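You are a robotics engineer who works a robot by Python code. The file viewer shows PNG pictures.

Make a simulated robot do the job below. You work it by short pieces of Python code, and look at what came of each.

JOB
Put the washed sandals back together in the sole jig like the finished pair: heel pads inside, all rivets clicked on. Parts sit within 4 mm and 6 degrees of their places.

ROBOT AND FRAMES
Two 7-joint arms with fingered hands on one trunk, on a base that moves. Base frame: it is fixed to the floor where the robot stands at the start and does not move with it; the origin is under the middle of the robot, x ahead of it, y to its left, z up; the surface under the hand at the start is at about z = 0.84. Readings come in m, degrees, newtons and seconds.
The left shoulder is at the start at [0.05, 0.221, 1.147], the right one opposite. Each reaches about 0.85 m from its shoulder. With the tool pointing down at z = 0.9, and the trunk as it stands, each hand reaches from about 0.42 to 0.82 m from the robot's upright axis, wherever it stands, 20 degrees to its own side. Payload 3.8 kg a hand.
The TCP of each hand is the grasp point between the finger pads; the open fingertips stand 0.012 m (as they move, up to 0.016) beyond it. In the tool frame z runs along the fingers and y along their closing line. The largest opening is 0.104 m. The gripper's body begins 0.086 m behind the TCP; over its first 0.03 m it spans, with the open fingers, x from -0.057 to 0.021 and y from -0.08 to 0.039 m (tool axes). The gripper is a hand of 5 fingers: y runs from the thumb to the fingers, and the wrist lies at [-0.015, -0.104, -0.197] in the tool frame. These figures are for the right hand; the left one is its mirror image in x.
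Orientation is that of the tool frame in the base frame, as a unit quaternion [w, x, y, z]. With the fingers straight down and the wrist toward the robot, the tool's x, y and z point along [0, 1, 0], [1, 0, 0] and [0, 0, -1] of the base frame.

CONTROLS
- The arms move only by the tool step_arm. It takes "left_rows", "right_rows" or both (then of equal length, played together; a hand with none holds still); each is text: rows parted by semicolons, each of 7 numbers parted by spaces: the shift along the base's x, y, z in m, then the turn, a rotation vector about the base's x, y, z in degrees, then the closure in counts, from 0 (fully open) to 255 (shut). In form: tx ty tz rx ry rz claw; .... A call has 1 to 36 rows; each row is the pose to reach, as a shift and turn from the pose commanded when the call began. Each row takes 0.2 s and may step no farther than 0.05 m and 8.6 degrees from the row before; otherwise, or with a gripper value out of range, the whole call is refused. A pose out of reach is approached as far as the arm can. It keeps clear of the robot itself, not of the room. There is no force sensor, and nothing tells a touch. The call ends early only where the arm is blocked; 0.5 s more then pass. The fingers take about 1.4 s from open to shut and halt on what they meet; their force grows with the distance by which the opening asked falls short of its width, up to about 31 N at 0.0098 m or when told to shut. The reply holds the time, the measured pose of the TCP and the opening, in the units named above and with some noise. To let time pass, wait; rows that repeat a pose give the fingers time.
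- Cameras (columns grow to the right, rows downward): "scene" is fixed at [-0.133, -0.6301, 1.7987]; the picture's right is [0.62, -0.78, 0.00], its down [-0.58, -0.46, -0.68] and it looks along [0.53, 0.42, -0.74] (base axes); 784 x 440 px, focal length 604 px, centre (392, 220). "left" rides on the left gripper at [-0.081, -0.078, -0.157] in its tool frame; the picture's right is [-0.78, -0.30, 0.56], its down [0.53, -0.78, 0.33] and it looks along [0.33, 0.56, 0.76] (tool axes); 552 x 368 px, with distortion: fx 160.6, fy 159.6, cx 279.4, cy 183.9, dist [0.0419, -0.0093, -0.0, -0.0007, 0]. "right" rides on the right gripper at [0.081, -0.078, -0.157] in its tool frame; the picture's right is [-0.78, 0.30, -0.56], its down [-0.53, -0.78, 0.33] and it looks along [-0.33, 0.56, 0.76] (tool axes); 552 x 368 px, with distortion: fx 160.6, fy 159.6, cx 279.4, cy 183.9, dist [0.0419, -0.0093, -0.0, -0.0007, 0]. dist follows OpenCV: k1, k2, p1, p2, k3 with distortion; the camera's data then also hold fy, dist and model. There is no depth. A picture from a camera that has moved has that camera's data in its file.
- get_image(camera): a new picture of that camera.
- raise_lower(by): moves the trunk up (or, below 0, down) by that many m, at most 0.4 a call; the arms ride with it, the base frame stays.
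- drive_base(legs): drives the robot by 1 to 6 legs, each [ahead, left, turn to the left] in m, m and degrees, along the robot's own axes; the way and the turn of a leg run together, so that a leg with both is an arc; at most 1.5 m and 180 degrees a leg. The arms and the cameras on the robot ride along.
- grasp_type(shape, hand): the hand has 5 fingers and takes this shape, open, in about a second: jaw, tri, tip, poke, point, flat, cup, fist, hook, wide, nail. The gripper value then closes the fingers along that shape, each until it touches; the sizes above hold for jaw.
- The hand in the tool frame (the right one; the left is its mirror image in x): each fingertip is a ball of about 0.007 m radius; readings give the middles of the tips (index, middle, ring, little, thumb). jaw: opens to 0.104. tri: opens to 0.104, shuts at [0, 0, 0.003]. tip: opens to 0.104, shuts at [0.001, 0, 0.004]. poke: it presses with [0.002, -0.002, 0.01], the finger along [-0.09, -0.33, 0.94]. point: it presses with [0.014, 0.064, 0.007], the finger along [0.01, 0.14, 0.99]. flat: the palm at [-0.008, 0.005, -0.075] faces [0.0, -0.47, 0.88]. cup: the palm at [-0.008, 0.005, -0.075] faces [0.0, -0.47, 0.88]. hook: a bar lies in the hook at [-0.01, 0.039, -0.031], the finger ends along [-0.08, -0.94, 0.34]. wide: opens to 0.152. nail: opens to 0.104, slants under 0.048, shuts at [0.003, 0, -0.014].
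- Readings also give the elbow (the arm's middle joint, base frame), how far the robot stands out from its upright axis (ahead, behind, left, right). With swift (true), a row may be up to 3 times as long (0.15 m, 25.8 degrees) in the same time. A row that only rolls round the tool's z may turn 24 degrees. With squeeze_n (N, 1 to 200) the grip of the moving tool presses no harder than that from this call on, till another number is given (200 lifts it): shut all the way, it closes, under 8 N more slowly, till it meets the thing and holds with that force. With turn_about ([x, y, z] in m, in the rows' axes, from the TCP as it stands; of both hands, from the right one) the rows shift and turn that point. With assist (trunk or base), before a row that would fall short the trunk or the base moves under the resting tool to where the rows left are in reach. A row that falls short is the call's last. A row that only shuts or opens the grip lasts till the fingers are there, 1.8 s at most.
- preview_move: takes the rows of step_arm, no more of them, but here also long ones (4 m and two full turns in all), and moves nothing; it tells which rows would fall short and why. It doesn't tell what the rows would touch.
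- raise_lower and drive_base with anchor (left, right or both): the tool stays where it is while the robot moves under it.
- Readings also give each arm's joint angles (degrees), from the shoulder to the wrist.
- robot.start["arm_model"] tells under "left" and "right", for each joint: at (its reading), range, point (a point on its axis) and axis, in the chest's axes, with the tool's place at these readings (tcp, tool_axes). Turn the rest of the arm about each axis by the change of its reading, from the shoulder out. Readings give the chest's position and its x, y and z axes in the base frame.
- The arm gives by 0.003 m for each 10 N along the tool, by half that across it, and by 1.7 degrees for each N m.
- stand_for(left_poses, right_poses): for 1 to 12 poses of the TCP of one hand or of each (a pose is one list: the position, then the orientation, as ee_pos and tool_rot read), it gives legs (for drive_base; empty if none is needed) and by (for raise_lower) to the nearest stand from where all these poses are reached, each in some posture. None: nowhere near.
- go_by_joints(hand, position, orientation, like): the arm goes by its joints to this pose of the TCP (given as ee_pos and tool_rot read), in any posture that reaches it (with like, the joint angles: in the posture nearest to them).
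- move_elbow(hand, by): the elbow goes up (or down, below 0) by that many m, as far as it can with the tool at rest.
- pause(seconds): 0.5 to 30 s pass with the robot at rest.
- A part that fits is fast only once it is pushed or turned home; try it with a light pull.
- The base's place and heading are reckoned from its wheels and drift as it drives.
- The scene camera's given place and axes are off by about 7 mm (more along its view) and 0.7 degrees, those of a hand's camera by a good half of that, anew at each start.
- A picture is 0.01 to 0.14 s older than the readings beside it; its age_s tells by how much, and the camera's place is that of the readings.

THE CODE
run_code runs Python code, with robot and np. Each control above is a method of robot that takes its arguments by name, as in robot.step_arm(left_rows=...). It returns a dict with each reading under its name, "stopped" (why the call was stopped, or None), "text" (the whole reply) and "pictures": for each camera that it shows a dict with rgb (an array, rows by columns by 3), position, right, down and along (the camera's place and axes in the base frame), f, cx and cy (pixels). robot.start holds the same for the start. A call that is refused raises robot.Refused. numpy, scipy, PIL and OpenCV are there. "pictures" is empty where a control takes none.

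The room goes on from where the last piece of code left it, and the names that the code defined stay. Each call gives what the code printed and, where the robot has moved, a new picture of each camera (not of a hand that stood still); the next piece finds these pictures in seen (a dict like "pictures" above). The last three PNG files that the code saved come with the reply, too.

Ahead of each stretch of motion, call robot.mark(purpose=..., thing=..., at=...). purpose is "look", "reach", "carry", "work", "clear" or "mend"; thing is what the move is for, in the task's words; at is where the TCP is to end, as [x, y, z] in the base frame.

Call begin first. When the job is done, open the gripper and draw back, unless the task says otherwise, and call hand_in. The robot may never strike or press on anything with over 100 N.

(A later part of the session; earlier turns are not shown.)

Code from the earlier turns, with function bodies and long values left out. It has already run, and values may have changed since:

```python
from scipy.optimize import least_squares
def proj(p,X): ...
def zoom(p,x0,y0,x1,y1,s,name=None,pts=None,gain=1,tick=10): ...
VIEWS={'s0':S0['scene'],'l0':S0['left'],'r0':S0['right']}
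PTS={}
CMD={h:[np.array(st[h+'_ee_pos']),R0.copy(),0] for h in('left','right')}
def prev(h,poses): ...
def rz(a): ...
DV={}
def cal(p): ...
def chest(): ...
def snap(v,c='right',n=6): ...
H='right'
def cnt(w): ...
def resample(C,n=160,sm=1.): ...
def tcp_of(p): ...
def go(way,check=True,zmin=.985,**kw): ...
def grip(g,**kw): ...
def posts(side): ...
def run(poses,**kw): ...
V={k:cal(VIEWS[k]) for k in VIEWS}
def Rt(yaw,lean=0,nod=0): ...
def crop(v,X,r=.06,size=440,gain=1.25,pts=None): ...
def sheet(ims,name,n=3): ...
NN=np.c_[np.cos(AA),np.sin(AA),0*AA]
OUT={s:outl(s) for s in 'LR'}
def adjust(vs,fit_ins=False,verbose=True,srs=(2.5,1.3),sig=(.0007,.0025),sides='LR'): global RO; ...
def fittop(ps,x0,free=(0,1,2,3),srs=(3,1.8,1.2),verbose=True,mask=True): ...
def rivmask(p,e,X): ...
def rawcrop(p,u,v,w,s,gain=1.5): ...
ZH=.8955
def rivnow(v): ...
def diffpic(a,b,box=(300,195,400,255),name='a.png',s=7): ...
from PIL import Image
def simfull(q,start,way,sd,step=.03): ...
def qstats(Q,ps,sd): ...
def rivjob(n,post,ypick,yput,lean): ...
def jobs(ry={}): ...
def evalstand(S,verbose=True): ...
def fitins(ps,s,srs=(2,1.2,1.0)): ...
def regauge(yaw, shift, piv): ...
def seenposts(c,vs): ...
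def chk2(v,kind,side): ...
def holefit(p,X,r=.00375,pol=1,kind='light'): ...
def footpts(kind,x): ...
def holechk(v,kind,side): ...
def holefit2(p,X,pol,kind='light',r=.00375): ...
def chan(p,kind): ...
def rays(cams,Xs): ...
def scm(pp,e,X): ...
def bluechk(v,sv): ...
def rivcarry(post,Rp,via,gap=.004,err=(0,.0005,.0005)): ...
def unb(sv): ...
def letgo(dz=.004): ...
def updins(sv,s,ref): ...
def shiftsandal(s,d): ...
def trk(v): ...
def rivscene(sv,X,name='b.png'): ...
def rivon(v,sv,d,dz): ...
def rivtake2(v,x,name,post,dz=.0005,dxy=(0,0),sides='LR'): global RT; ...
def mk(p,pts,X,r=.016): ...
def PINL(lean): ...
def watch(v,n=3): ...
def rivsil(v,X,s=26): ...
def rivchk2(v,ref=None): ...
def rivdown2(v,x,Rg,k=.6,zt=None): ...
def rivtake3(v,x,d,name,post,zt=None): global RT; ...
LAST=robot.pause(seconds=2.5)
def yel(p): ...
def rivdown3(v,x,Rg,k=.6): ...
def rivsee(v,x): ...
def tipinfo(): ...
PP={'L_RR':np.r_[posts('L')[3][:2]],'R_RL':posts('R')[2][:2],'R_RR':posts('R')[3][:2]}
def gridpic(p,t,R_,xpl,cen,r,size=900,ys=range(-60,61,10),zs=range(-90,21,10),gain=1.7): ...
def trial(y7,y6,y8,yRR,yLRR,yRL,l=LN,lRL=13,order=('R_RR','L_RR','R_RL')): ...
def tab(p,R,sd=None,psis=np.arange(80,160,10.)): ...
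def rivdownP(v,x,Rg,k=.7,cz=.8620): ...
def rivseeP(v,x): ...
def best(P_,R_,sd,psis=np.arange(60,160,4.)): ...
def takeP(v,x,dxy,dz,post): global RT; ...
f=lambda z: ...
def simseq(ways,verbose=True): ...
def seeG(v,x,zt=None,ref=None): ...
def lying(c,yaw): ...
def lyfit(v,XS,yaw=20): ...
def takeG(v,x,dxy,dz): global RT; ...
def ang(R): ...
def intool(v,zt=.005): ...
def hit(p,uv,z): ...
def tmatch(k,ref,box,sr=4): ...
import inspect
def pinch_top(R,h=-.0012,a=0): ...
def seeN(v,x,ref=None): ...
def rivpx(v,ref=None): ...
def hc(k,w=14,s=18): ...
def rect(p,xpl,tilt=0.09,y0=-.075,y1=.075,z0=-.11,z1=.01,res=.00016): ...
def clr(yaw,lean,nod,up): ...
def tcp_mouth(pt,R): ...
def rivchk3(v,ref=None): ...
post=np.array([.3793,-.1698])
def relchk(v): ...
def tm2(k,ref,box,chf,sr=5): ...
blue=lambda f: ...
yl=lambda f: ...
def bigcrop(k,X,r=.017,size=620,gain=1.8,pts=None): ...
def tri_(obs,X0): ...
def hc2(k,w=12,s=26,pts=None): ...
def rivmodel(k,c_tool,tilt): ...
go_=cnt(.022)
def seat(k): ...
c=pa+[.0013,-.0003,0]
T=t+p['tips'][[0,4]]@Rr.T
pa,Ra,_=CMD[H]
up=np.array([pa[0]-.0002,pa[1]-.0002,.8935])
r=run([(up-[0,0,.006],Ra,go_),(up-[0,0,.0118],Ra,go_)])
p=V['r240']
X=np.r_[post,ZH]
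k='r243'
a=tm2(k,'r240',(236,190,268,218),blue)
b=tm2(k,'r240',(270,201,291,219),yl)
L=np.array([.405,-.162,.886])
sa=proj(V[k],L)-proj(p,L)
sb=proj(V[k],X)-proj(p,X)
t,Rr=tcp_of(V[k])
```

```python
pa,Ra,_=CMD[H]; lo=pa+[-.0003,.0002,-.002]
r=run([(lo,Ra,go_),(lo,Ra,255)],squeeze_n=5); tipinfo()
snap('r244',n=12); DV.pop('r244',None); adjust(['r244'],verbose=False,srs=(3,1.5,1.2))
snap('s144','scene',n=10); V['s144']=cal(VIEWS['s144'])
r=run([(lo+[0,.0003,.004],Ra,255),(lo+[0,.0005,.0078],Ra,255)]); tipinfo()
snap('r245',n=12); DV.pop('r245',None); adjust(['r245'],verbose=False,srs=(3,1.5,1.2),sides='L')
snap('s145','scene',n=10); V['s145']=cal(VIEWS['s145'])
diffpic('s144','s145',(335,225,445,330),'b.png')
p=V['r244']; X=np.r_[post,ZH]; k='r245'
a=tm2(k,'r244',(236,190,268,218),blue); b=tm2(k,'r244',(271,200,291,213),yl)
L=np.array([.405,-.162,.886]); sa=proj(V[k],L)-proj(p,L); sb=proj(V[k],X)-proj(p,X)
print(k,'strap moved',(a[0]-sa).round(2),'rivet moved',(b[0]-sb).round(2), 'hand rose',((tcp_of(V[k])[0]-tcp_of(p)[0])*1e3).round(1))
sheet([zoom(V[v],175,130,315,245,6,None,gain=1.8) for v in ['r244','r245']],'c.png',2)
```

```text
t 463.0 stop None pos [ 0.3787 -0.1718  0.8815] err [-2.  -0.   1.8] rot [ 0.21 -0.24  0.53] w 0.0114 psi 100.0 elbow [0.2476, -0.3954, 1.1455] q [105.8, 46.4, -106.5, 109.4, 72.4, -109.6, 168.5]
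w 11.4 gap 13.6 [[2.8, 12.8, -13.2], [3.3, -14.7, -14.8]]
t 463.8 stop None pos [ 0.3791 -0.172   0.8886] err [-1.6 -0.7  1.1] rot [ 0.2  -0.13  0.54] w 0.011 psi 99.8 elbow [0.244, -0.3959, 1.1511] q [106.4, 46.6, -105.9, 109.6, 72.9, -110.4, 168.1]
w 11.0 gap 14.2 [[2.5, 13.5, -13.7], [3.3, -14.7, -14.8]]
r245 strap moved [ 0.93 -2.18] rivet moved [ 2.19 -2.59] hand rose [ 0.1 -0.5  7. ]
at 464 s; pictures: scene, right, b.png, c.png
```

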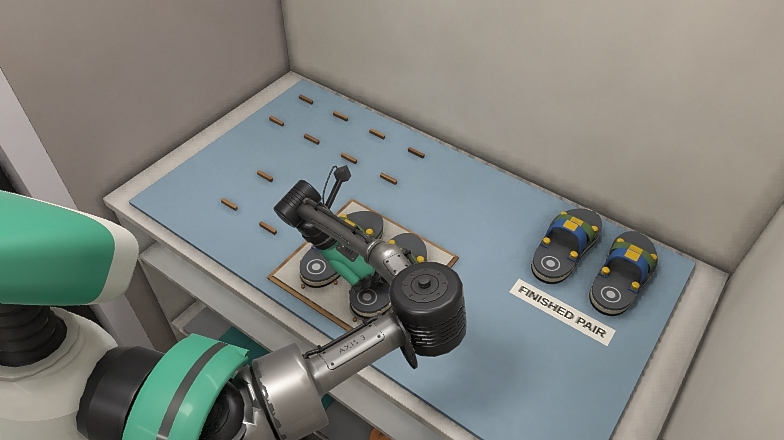

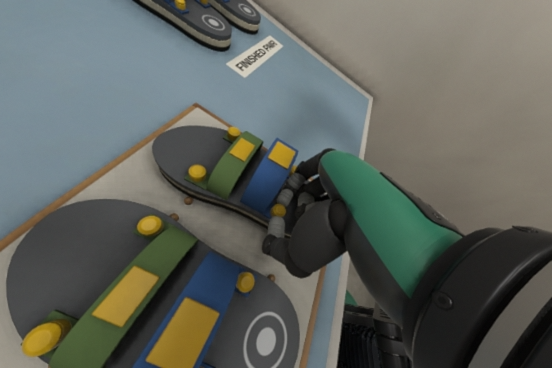

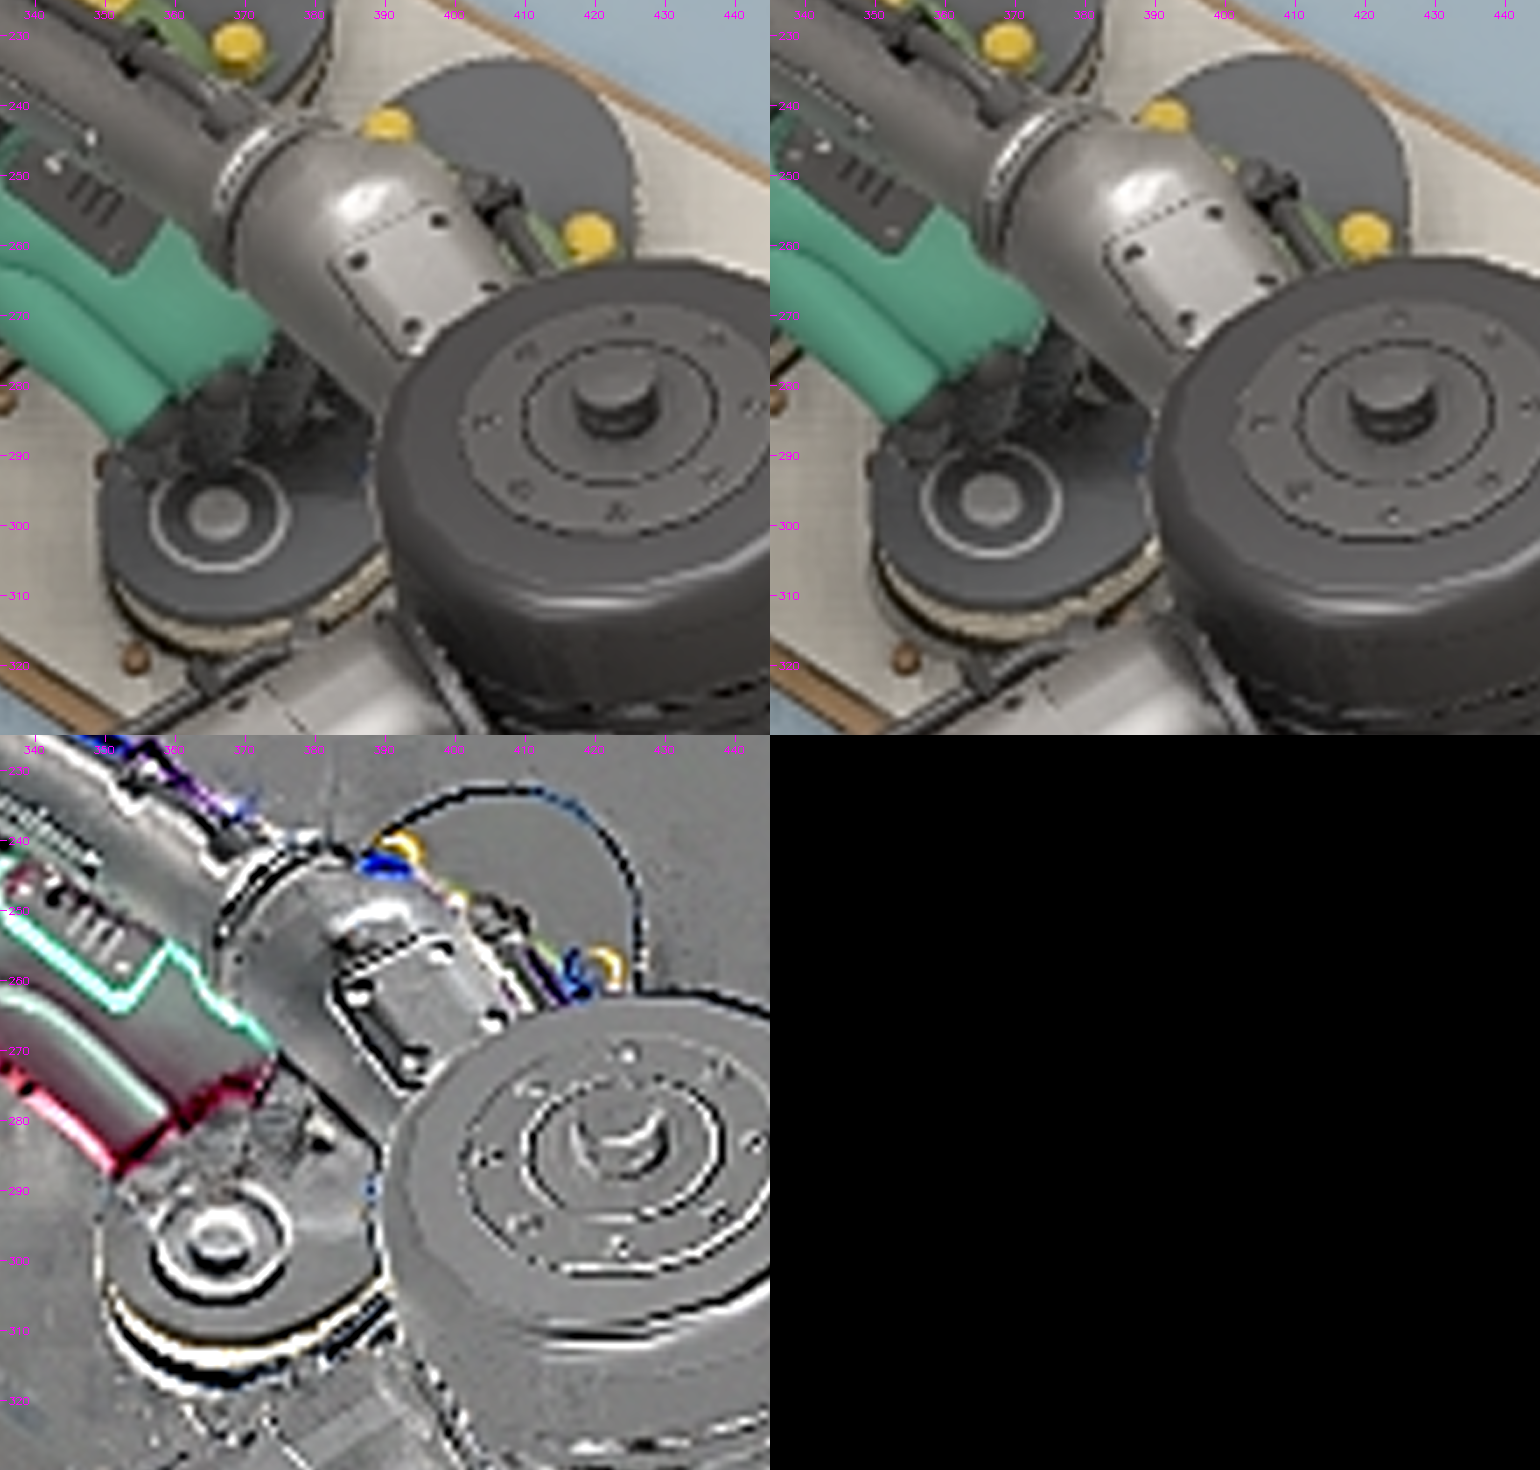

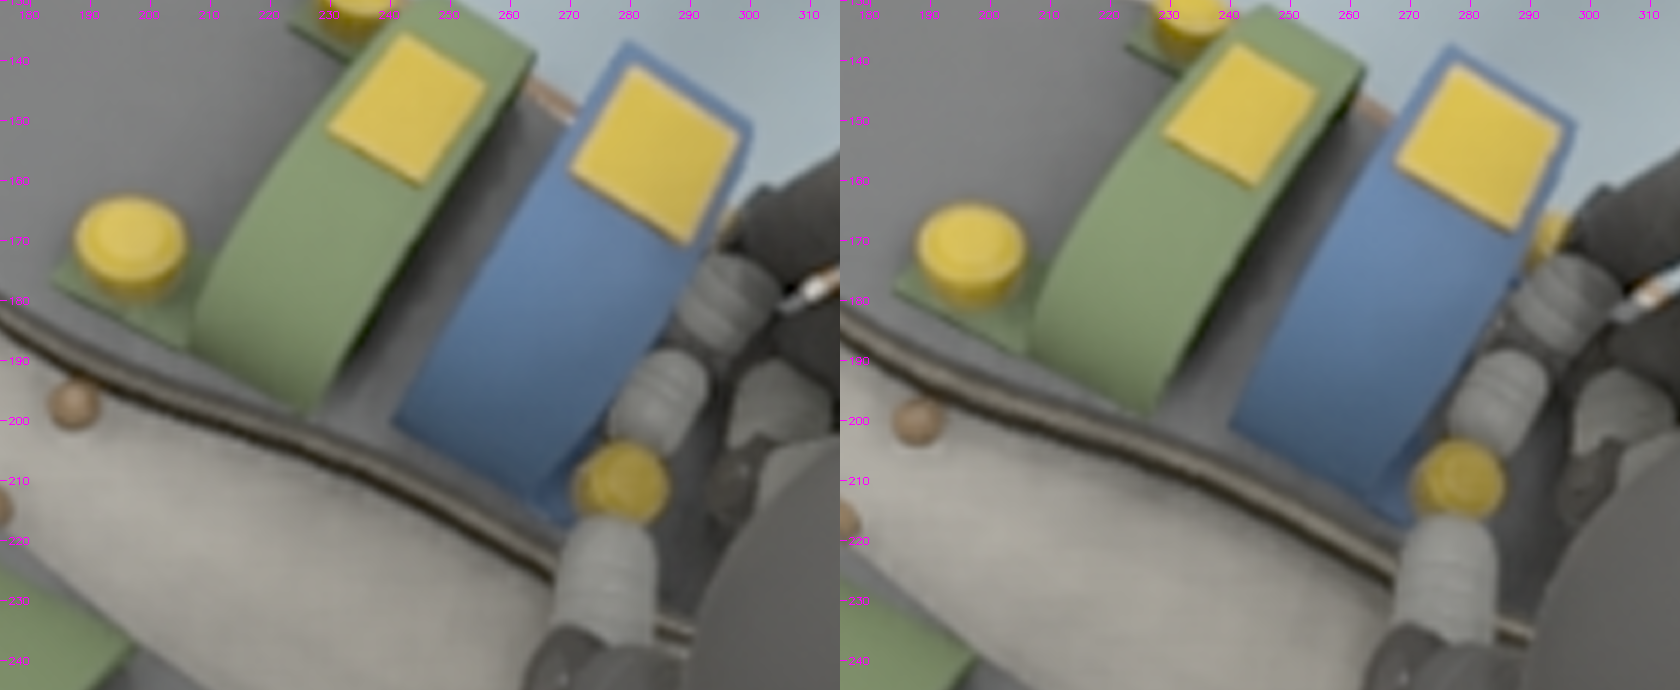

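```python
pa,Ra,_=CMD[H]; dn=lo+[0,.0003,.0004]
robot.mark(purpose='clear',thing='rivet',at=np.round(dn+[-.018,0,.035],3).tolist())
r=run([(dn+[0,0,.003],Ra,255),(dn,Ra,255),(dn,Ra,go_)]); tipinfo()
if r['right_grip_width']<.02: grip(go_); tipinfo()
r=run([(dn+[-.002,0,.006],Ra,go_),(dn+[-.008,0,.017],Ra,go_),(dn+[-.016,-.002,.029],Rt(-81,11,2),go_),(dn+[-.02,-.004,.035],Rt(-80,11,2.5),go_)])
snap('r246',n=12); DV.pop('r246',None); adjust(['r246'],srs=(3,1.5,1.2))
zoom(V['r246'],130,110,320,270,8,'a.png',gain=1.7)
print(fittop([V['r246']],np.r_[post,.897,.007],free=(0,1),mask=rivmask))
```

```text
t 465.5 stop None pos [ 0.3779 -0.1732  0.8819] err [-2.8 -1.7  1.8] rot [ 0.2  -0.13  0.54] w 0.0222 psi 99.8 elbow [0.2453, -0.3966, 1.1435] q [105.5, 46.6, -106.3, 109.4, 72.1, -109.7, 168.2]
w 22.2 gap 24.9 [[2.9, 18.1, -13.2], [3.2, -20.7, -15.2]]
t 466.8 stop None pos [ 0.3578 -0.1761  0.9133] err [-2.9 -0.6 -1.8] rot [-0.01 -0.06  0.16] w 0.0222 psi 102.3 elbow [0.2397, -0.4115, 1.1727] q [114.6, 49.3, -109.5, 116.4, 77.4, -110.0, 168.2]
r246 [154, 49] ['pL_FR', 'pL_RR'] [-1.8  2.  -1.4  1.6  1.7  3.6] tcp [ 0.3592 -0.1748  0.9143] fk [ 0.3578 -0.1761  0.9133]
med 0.131  [-0.0392  0.    ]
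top [ 0.3797 -0.1693  0.897   0.007 ] [27] med 0.1
[ 0.37967882 -0.16926136  0.897       0.007     ]
at 467 s; pictures: scene, right, a.png
```

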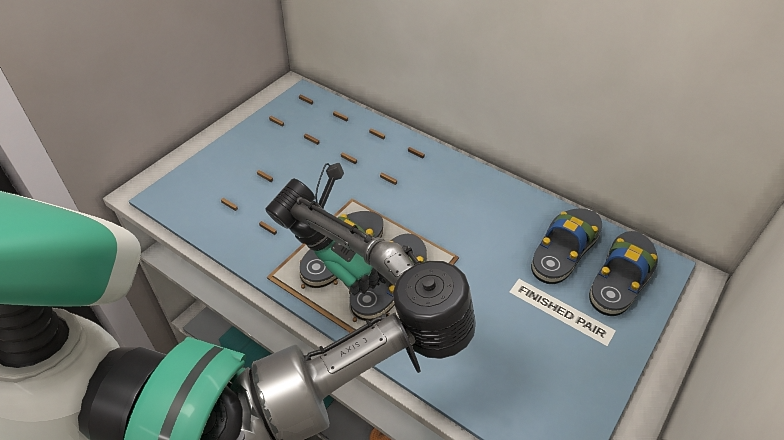

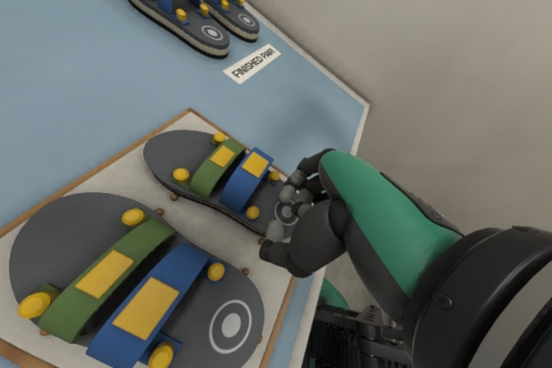

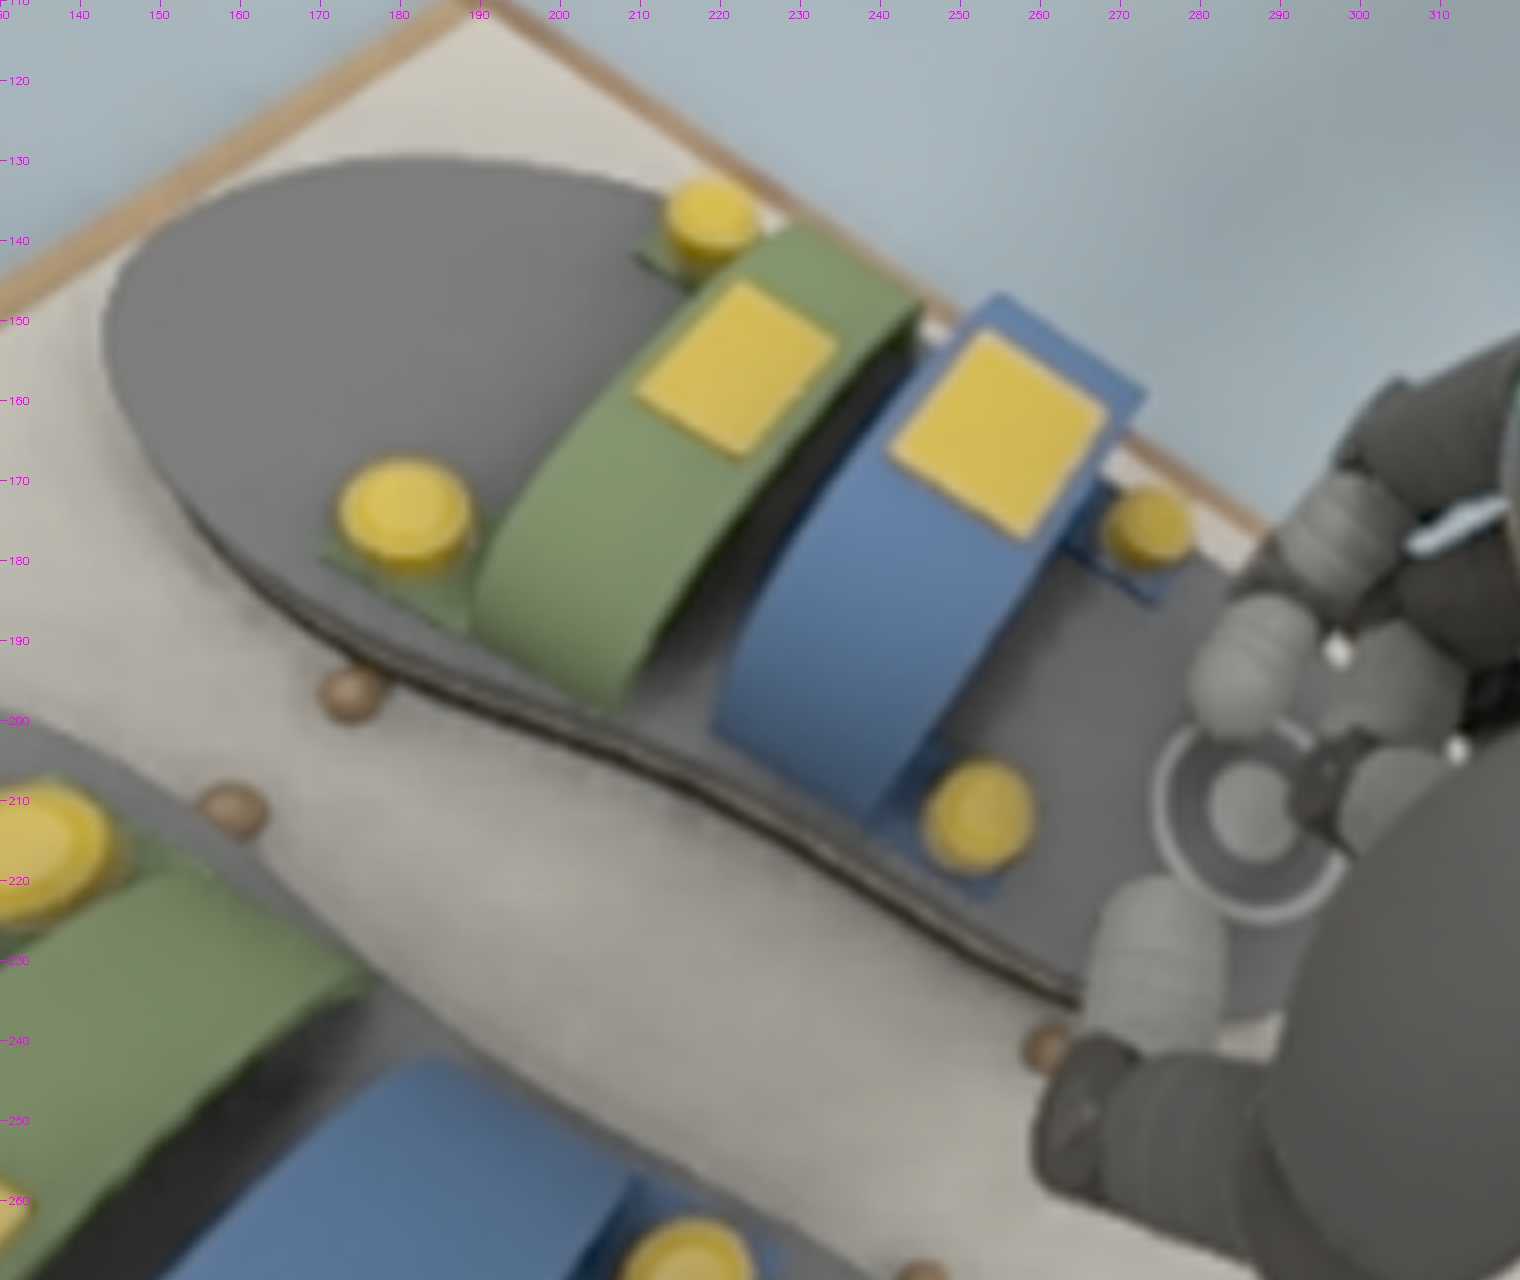

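```python
way=[([.358,-.225,.94],Rt(-72,9,2),go_),([.362,-.32,.96],Rt(-48,5,1),cnt(.035)),([.38,-.52,.98],Rt(15,0,0),0)]
Q,ps=simfull(np.array(LAST['right_joint angles']),CMD[H],[(w[0],w[1]) for w in way],chest()); print(qstats(Q,ps,chest()))
t_=prev(H,[(w[0],w[1]) for w in way]); print(t_[:300])
assert t_.startswith('every row')
robot.mark(purpose='clear',thing='sandals',at=[.38,-.52,.98])
r=go(way,vmax=.04,squeeze_n=200); tipinfo()
snap('s146','scene',n=16); V['s146']=cal(VIEWS['s146'])
snap('r247',n=12); DV.pop('r247',None); adjust(['r247'],srs=(3,1.5,1.2))
sheet([zoom(V['s146'],260,190,470,360,4.5,None,gain=1.3),zoom(V['s146'],490,180,700,350,4.5,None,gain=1.3)],'a.png',2)
Image.fromarray(zoom(V['r247'],0,0,552,368,3,None,gain=1.5,tick=0)).save('b.png')
```

```text
{'m': np.float64(4.63708702010365), 'j': np.int64(6), 'ez': np.float64(1.0534679061368395), 'ew': np.float64(0.1490415407731025), 'ww': np.float64(0.15766219672355797), 'dmax': np.float64(0.4141387629187568), 'dmin': np.float64(0.29640142501639327), 'q': array([ 133.,  120., -101.,  108.,   84.,  -76.,   -6.])}
every row is in reach
right fingertips at the last pose, as now bent (base frame): [[0.396, -0.513, 0.994], [0.377, -0.53, 1.028], [0.379, -0.546, 1.037], [0.381, -0.557, 1.043], [0.359, -0.523, 0.996]]
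t 470.2 stop None pos [ 0.3801 -0.5202  0.9816] err [ 0.1 -0.2  1.6] rot [ 0.18 -0.14  0.37] w 0.096 psi 66.7 elbow [-0.0273, -0.5807, 1.0596] q [132.1, 119.6, -100.4, 107.8, 84.3, -75.3, -6.3]
w 96.0 gap 101.5 [[-0.4, 55.2, 2.4], [-0.7, -60.3, 0.8]]
r247 [0, 54] ['pR_RR'] [-0.1  0.3 -1.6 -2.4 -2.7 -1. ] tcp [ 0.378  -0.5202  0.9833] fk [ 0.3801 -0.5202  0.9816]
med 0.149  [-0.0392  0.    ]
at 470 s; pictures: scene, right, a.png, b.png
```

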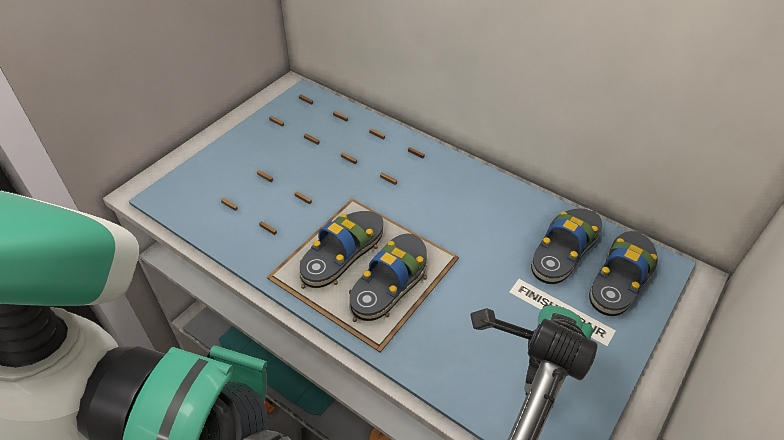

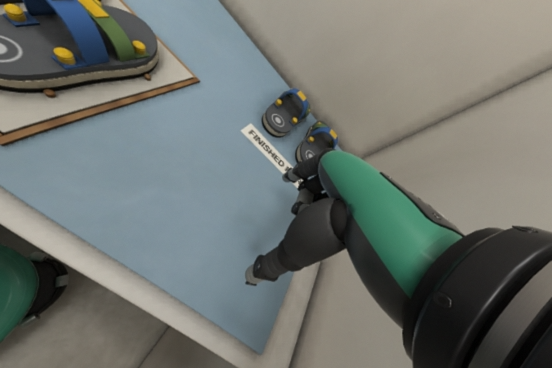

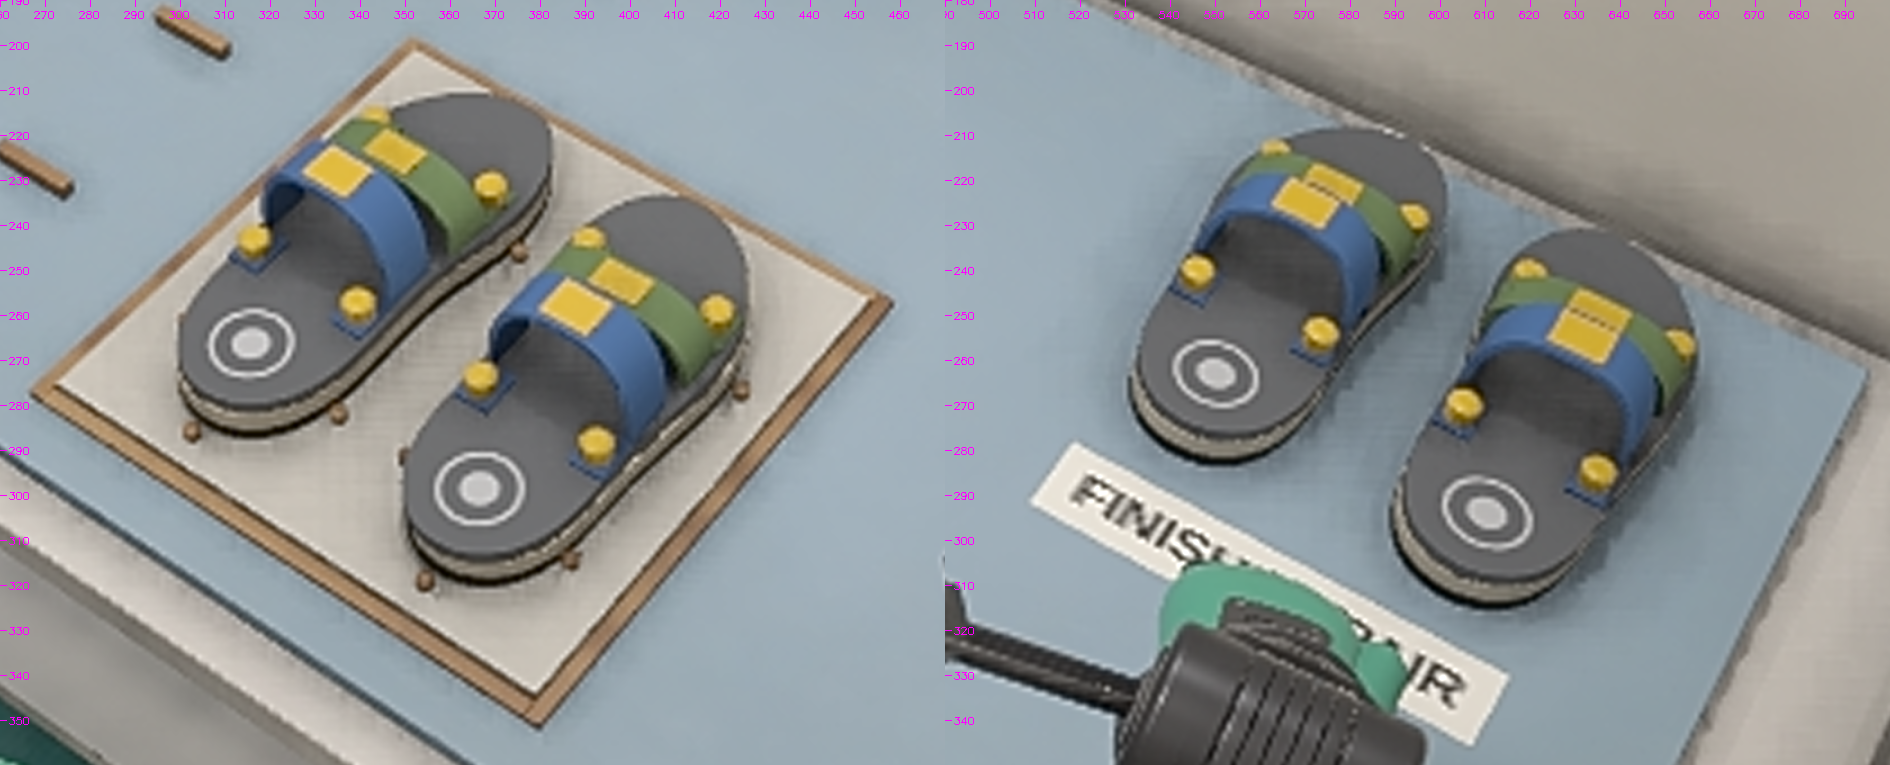

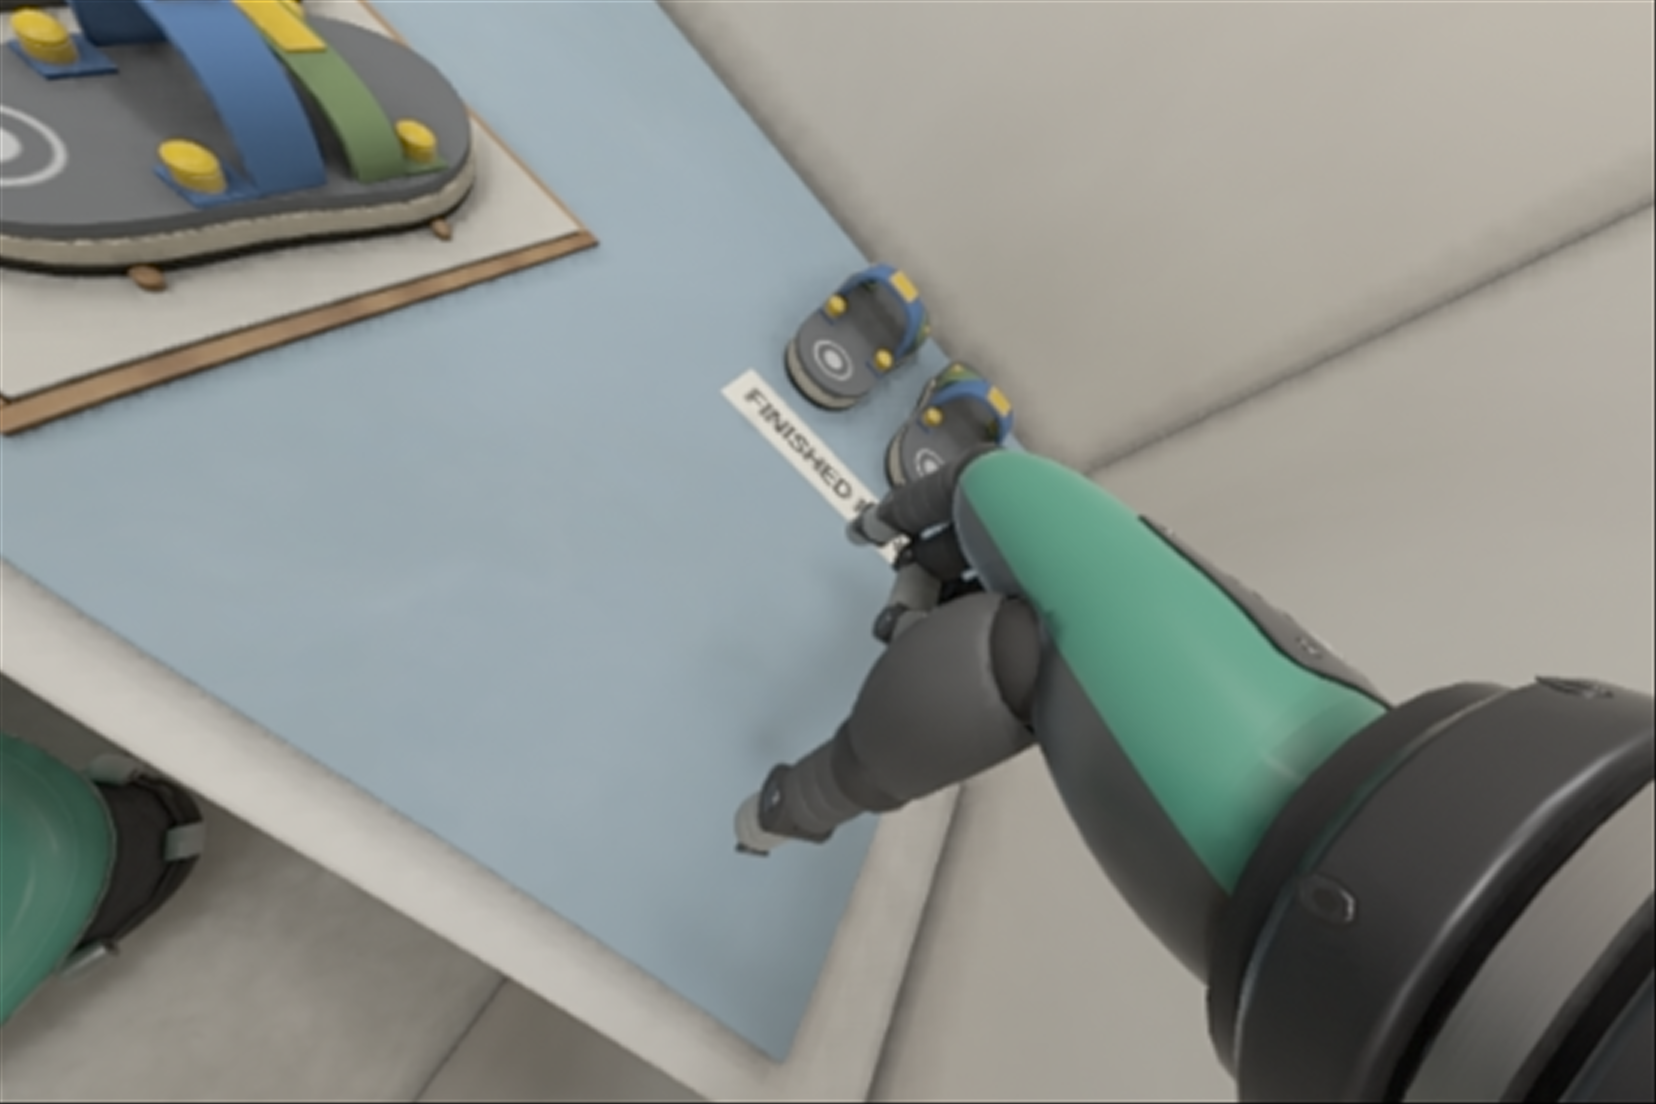

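```python
for s in 'LR':
    xa=fitins([V['s146']],s)[0]; xb=fitins([V['r246']]+([V['r247']] if s=='R' else []),s)[0]
    pegs=np.array([PTS[f'p{s}_{n}'][:2] for n in ['T','FL','FR','RL','RR','H']])
    C=resample(OUT[s],n=600,sm=0.01) if False else OUT[s]
    from scipy.interpolate import splprep,splev
    tck,_=splprep(np.vstack([C,C[:1]]).T,s=0,per=True); Cd=np.array(splev(np.linspace(0,1,1500),tck)).T
    def gaps(z):
        W=Cd@rz(z[2])[:2,:2].T+z[:2]; return np.linalg.norm(pegs[:,None]-W[None],axis=2).min(1)
    z0=xb[[0,1,3]]; sol=least_squares(lambda z:(gaps(z[:3])-z[3])*1e3,np.r_[z0,.005],x_scale=1e-3)
    for nm,xx in(('scene',xa),('hand',xb)):
        ctr=np.r_[Cd.mean(0)]; a=rz(xx[3])[:2,:2]@ctr+xx[:2]; b=rz(sol.x[2])[:2,:2]@ctr+sol.x[:2]
        print(s,nm,'off jig centre mm',((a-b)*1e3).round(1),'deg',np.degrees(xx[3]-sol.x[2]).round(2),'peg gaps',(gaps(xx[[0,1,3]])*1e3).round(1))
for nm,c in [('R_RL',post),('R_RR',PP['R_RR']),('R_FR',[.470,-.2265]),('R_FL',[.4652,-.159])]:
    print(nm,end=' '); fittop([V['r246'],V['r247'],V['s146']],np.r_[c,.897,.007],free=(0,1,2))
for nm,c in zip(['L_FL','L_FR','L_RL','L_RR'],posts('L')):
    print(nm,end=' '); fittop([V['r246'],V['s146']],np.r_[c[:2],.897,.007],free=(0,1,2))
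st=robot.start['pictures']['scene']['rgb'].astype(np.float32); now=V['s146']['f32']
dd=np.clip(128+2*(now-st),0,255).astype(np.uint8)
sheet([st.astype(np.uint8),V['s146']['rgb'],dd],'a.png',2)
zoom(V['r247'],0,0,170,110,9,'b.png',gain=1.5)
```

```text
L scene off jig centre mm [ 3.6 -2.1] deg -0.68 peg gaps [1.9 7.6 2.6 7.6 4.5 9.1]
L hand off jig centre mm [ 3.1 -2.2] deg -0.53 peg gaps [2.5 7.6 2.6 7.7 4.2 8.5]
R scene off jig centre mm [1.9 0.4] deg 1.13 peg gaps [3.6 4.2 6.3 6.5 4.8 7.5]
R hand off jig centre mm [1.3 0.7] deg 1.04 peg gaps [4.3 3.9 6.6 6.  5.1 6.9]
R_RL top [ 0.3796 -0.1693  0.8973  0.007 ] [26, 22, 28] med 0.18
R_RR top [ 0.3834 -0.2285  0.8973  0.007 ] [28, 28, 26] med 0.16
R_FR top [ 0.4696 -0.2257  0.8975  0.007 ] [28, 28, 28] med 0.16
R_FL top [ 0.4647 -0.1588  0.8973  0.007 ] [28, 3, 25] med 0.09
L_FL top [ 0.4618 -0.0372  0.8933  0.007 ] [28, 17] med 0.14
L_FR top [ 0.4628 -0.1054  0.8971  0.007 ] [28, 28] med 0.09
L_RL top [ 0.3745 -0.044   0.8956  0.007 ] [16, 28] med 0.11
L_RR top [ 0.3768 -0.1034  0.8965  0.007 ] [28, 28] med 0.07
at 470 s; pictures: a.png, b.png
```

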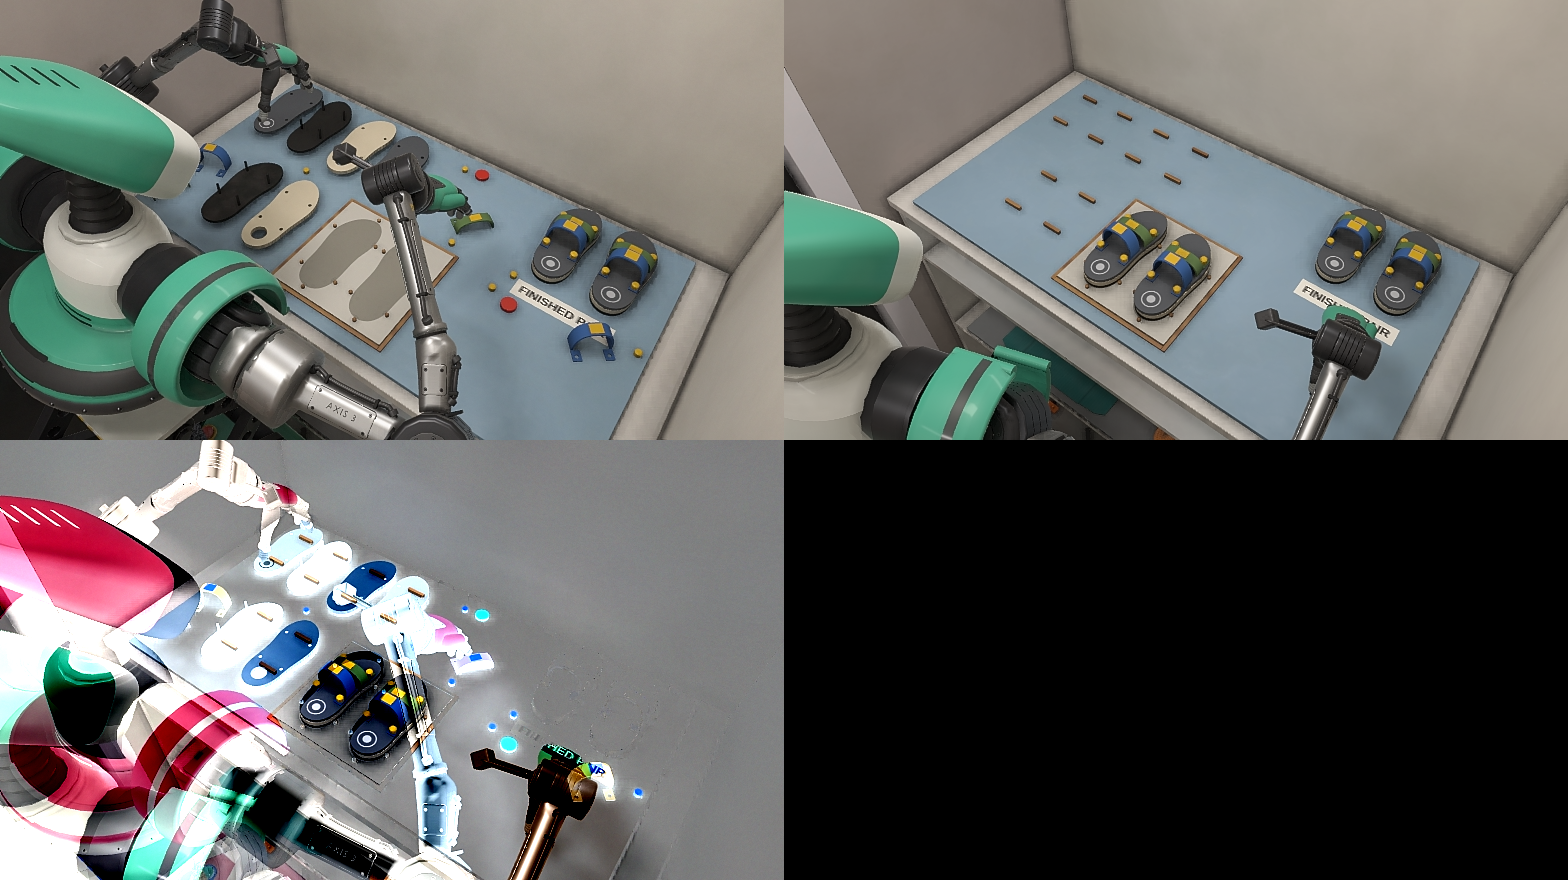

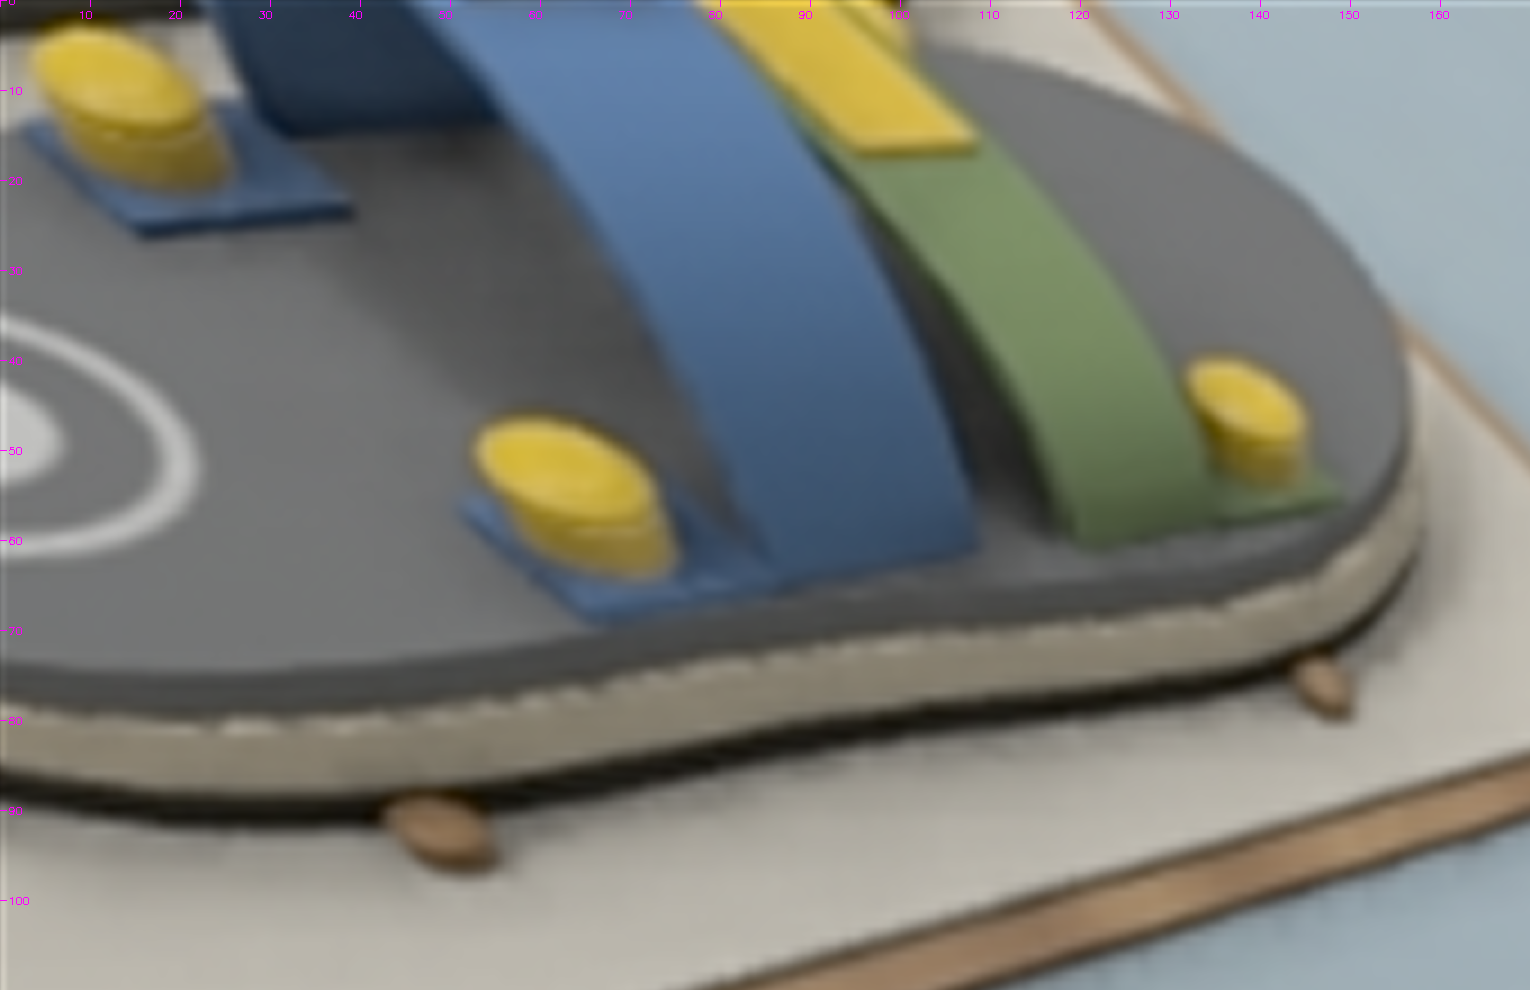

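```python
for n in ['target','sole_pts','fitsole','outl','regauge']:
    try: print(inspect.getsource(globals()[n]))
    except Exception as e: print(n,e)
print([k for k in VIEWS if k.startswith('s')][:25]); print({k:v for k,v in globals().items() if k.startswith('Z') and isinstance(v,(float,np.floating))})
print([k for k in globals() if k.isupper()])
ks=[k for k in VIEWS if k.startswith('s')][:8]
sheet([zoom(VIEWS[k],260,190,470,360,2.2,None,gain=1.2,tick=0) for k in ks],'a.png',4)
```

```text
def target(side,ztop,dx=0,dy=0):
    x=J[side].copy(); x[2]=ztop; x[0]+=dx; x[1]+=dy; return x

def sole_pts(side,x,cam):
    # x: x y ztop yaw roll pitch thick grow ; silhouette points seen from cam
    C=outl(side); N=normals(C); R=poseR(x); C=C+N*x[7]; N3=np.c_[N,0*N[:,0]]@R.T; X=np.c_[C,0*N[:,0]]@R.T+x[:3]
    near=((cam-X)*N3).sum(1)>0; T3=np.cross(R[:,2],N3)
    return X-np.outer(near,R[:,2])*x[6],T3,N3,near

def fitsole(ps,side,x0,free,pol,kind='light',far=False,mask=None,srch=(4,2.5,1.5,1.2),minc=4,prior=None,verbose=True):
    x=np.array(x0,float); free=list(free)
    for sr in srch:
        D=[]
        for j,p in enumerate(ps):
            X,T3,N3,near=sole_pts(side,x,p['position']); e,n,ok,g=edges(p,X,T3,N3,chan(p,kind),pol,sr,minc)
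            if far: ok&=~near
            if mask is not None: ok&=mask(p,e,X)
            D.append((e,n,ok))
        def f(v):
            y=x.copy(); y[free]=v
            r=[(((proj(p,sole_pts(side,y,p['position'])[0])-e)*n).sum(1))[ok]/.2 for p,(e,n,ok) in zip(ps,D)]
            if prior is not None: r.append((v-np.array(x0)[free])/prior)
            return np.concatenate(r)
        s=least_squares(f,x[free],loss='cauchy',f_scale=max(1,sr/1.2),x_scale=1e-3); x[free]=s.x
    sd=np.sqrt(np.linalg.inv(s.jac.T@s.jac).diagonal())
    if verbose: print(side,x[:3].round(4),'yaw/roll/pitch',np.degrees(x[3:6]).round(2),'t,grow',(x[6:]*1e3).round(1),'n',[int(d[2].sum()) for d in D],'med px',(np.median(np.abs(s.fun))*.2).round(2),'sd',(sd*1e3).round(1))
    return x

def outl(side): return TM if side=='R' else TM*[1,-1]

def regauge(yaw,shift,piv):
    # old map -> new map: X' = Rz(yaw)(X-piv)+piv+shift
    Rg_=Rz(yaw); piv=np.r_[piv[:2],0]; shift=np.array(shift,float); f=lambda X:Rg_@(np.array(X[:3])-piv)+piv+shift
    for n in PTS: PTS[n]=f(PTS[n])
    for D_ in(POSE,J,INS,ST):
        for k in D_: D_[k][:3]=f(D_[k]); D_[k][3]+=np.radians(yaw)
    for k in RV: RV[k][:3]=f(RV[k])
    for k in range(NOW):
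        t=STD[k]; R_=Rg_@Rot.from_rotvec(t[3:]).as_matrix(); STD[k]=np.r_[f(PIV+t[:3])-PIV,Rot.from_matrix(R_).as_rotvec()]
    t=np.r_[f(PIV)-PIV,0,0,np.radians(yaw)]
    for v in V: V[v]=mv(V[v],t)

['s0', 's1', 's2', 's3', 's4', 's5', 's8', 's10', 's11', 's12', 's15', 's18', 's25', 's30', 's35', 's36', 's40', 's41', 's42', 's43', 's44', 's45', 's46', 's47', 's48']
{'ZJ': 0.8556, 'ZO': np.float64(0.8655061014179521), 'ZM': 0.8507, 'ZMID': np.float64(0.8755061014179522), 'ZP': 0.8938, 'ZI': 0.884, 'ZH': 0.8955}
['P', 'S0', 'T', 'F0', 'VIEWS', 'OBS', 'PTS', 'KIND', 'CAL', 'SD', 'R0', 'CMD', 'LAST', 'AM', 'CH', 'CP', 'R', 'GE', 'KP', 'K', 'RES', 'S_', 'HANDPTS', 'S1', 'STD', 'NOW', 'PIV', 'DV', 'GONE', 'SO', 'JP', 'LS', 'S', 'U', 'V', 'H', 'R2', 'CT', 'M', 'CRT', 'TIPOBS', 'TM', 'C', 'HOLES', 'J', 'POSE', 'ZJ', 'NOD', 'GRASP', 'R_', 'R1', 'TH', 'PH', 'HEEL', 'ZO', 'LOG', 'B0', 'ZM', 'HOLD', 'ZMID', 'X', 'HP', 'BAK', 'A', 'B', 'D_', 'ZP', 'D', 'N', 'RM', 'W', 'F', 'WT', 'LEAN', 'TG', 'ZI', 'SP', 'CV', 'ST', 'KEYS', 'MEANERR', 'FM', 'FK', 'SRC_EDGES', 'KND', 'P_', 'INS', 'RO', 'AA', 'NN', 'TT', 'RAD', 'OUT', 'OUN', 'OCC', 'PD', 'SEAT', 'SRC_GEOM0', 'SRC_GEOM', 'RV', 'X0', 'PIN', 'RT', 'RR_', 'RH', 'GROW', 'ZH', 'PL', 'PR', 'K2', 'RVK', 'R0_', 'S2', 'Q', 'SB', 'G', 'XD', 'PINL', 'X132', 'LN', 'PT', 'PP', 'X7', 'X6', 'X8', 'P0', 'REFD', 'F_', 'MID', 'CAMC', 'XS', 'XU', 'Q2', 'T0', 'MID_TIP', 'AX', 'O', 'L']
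at 470 s; pictures: a.png
```

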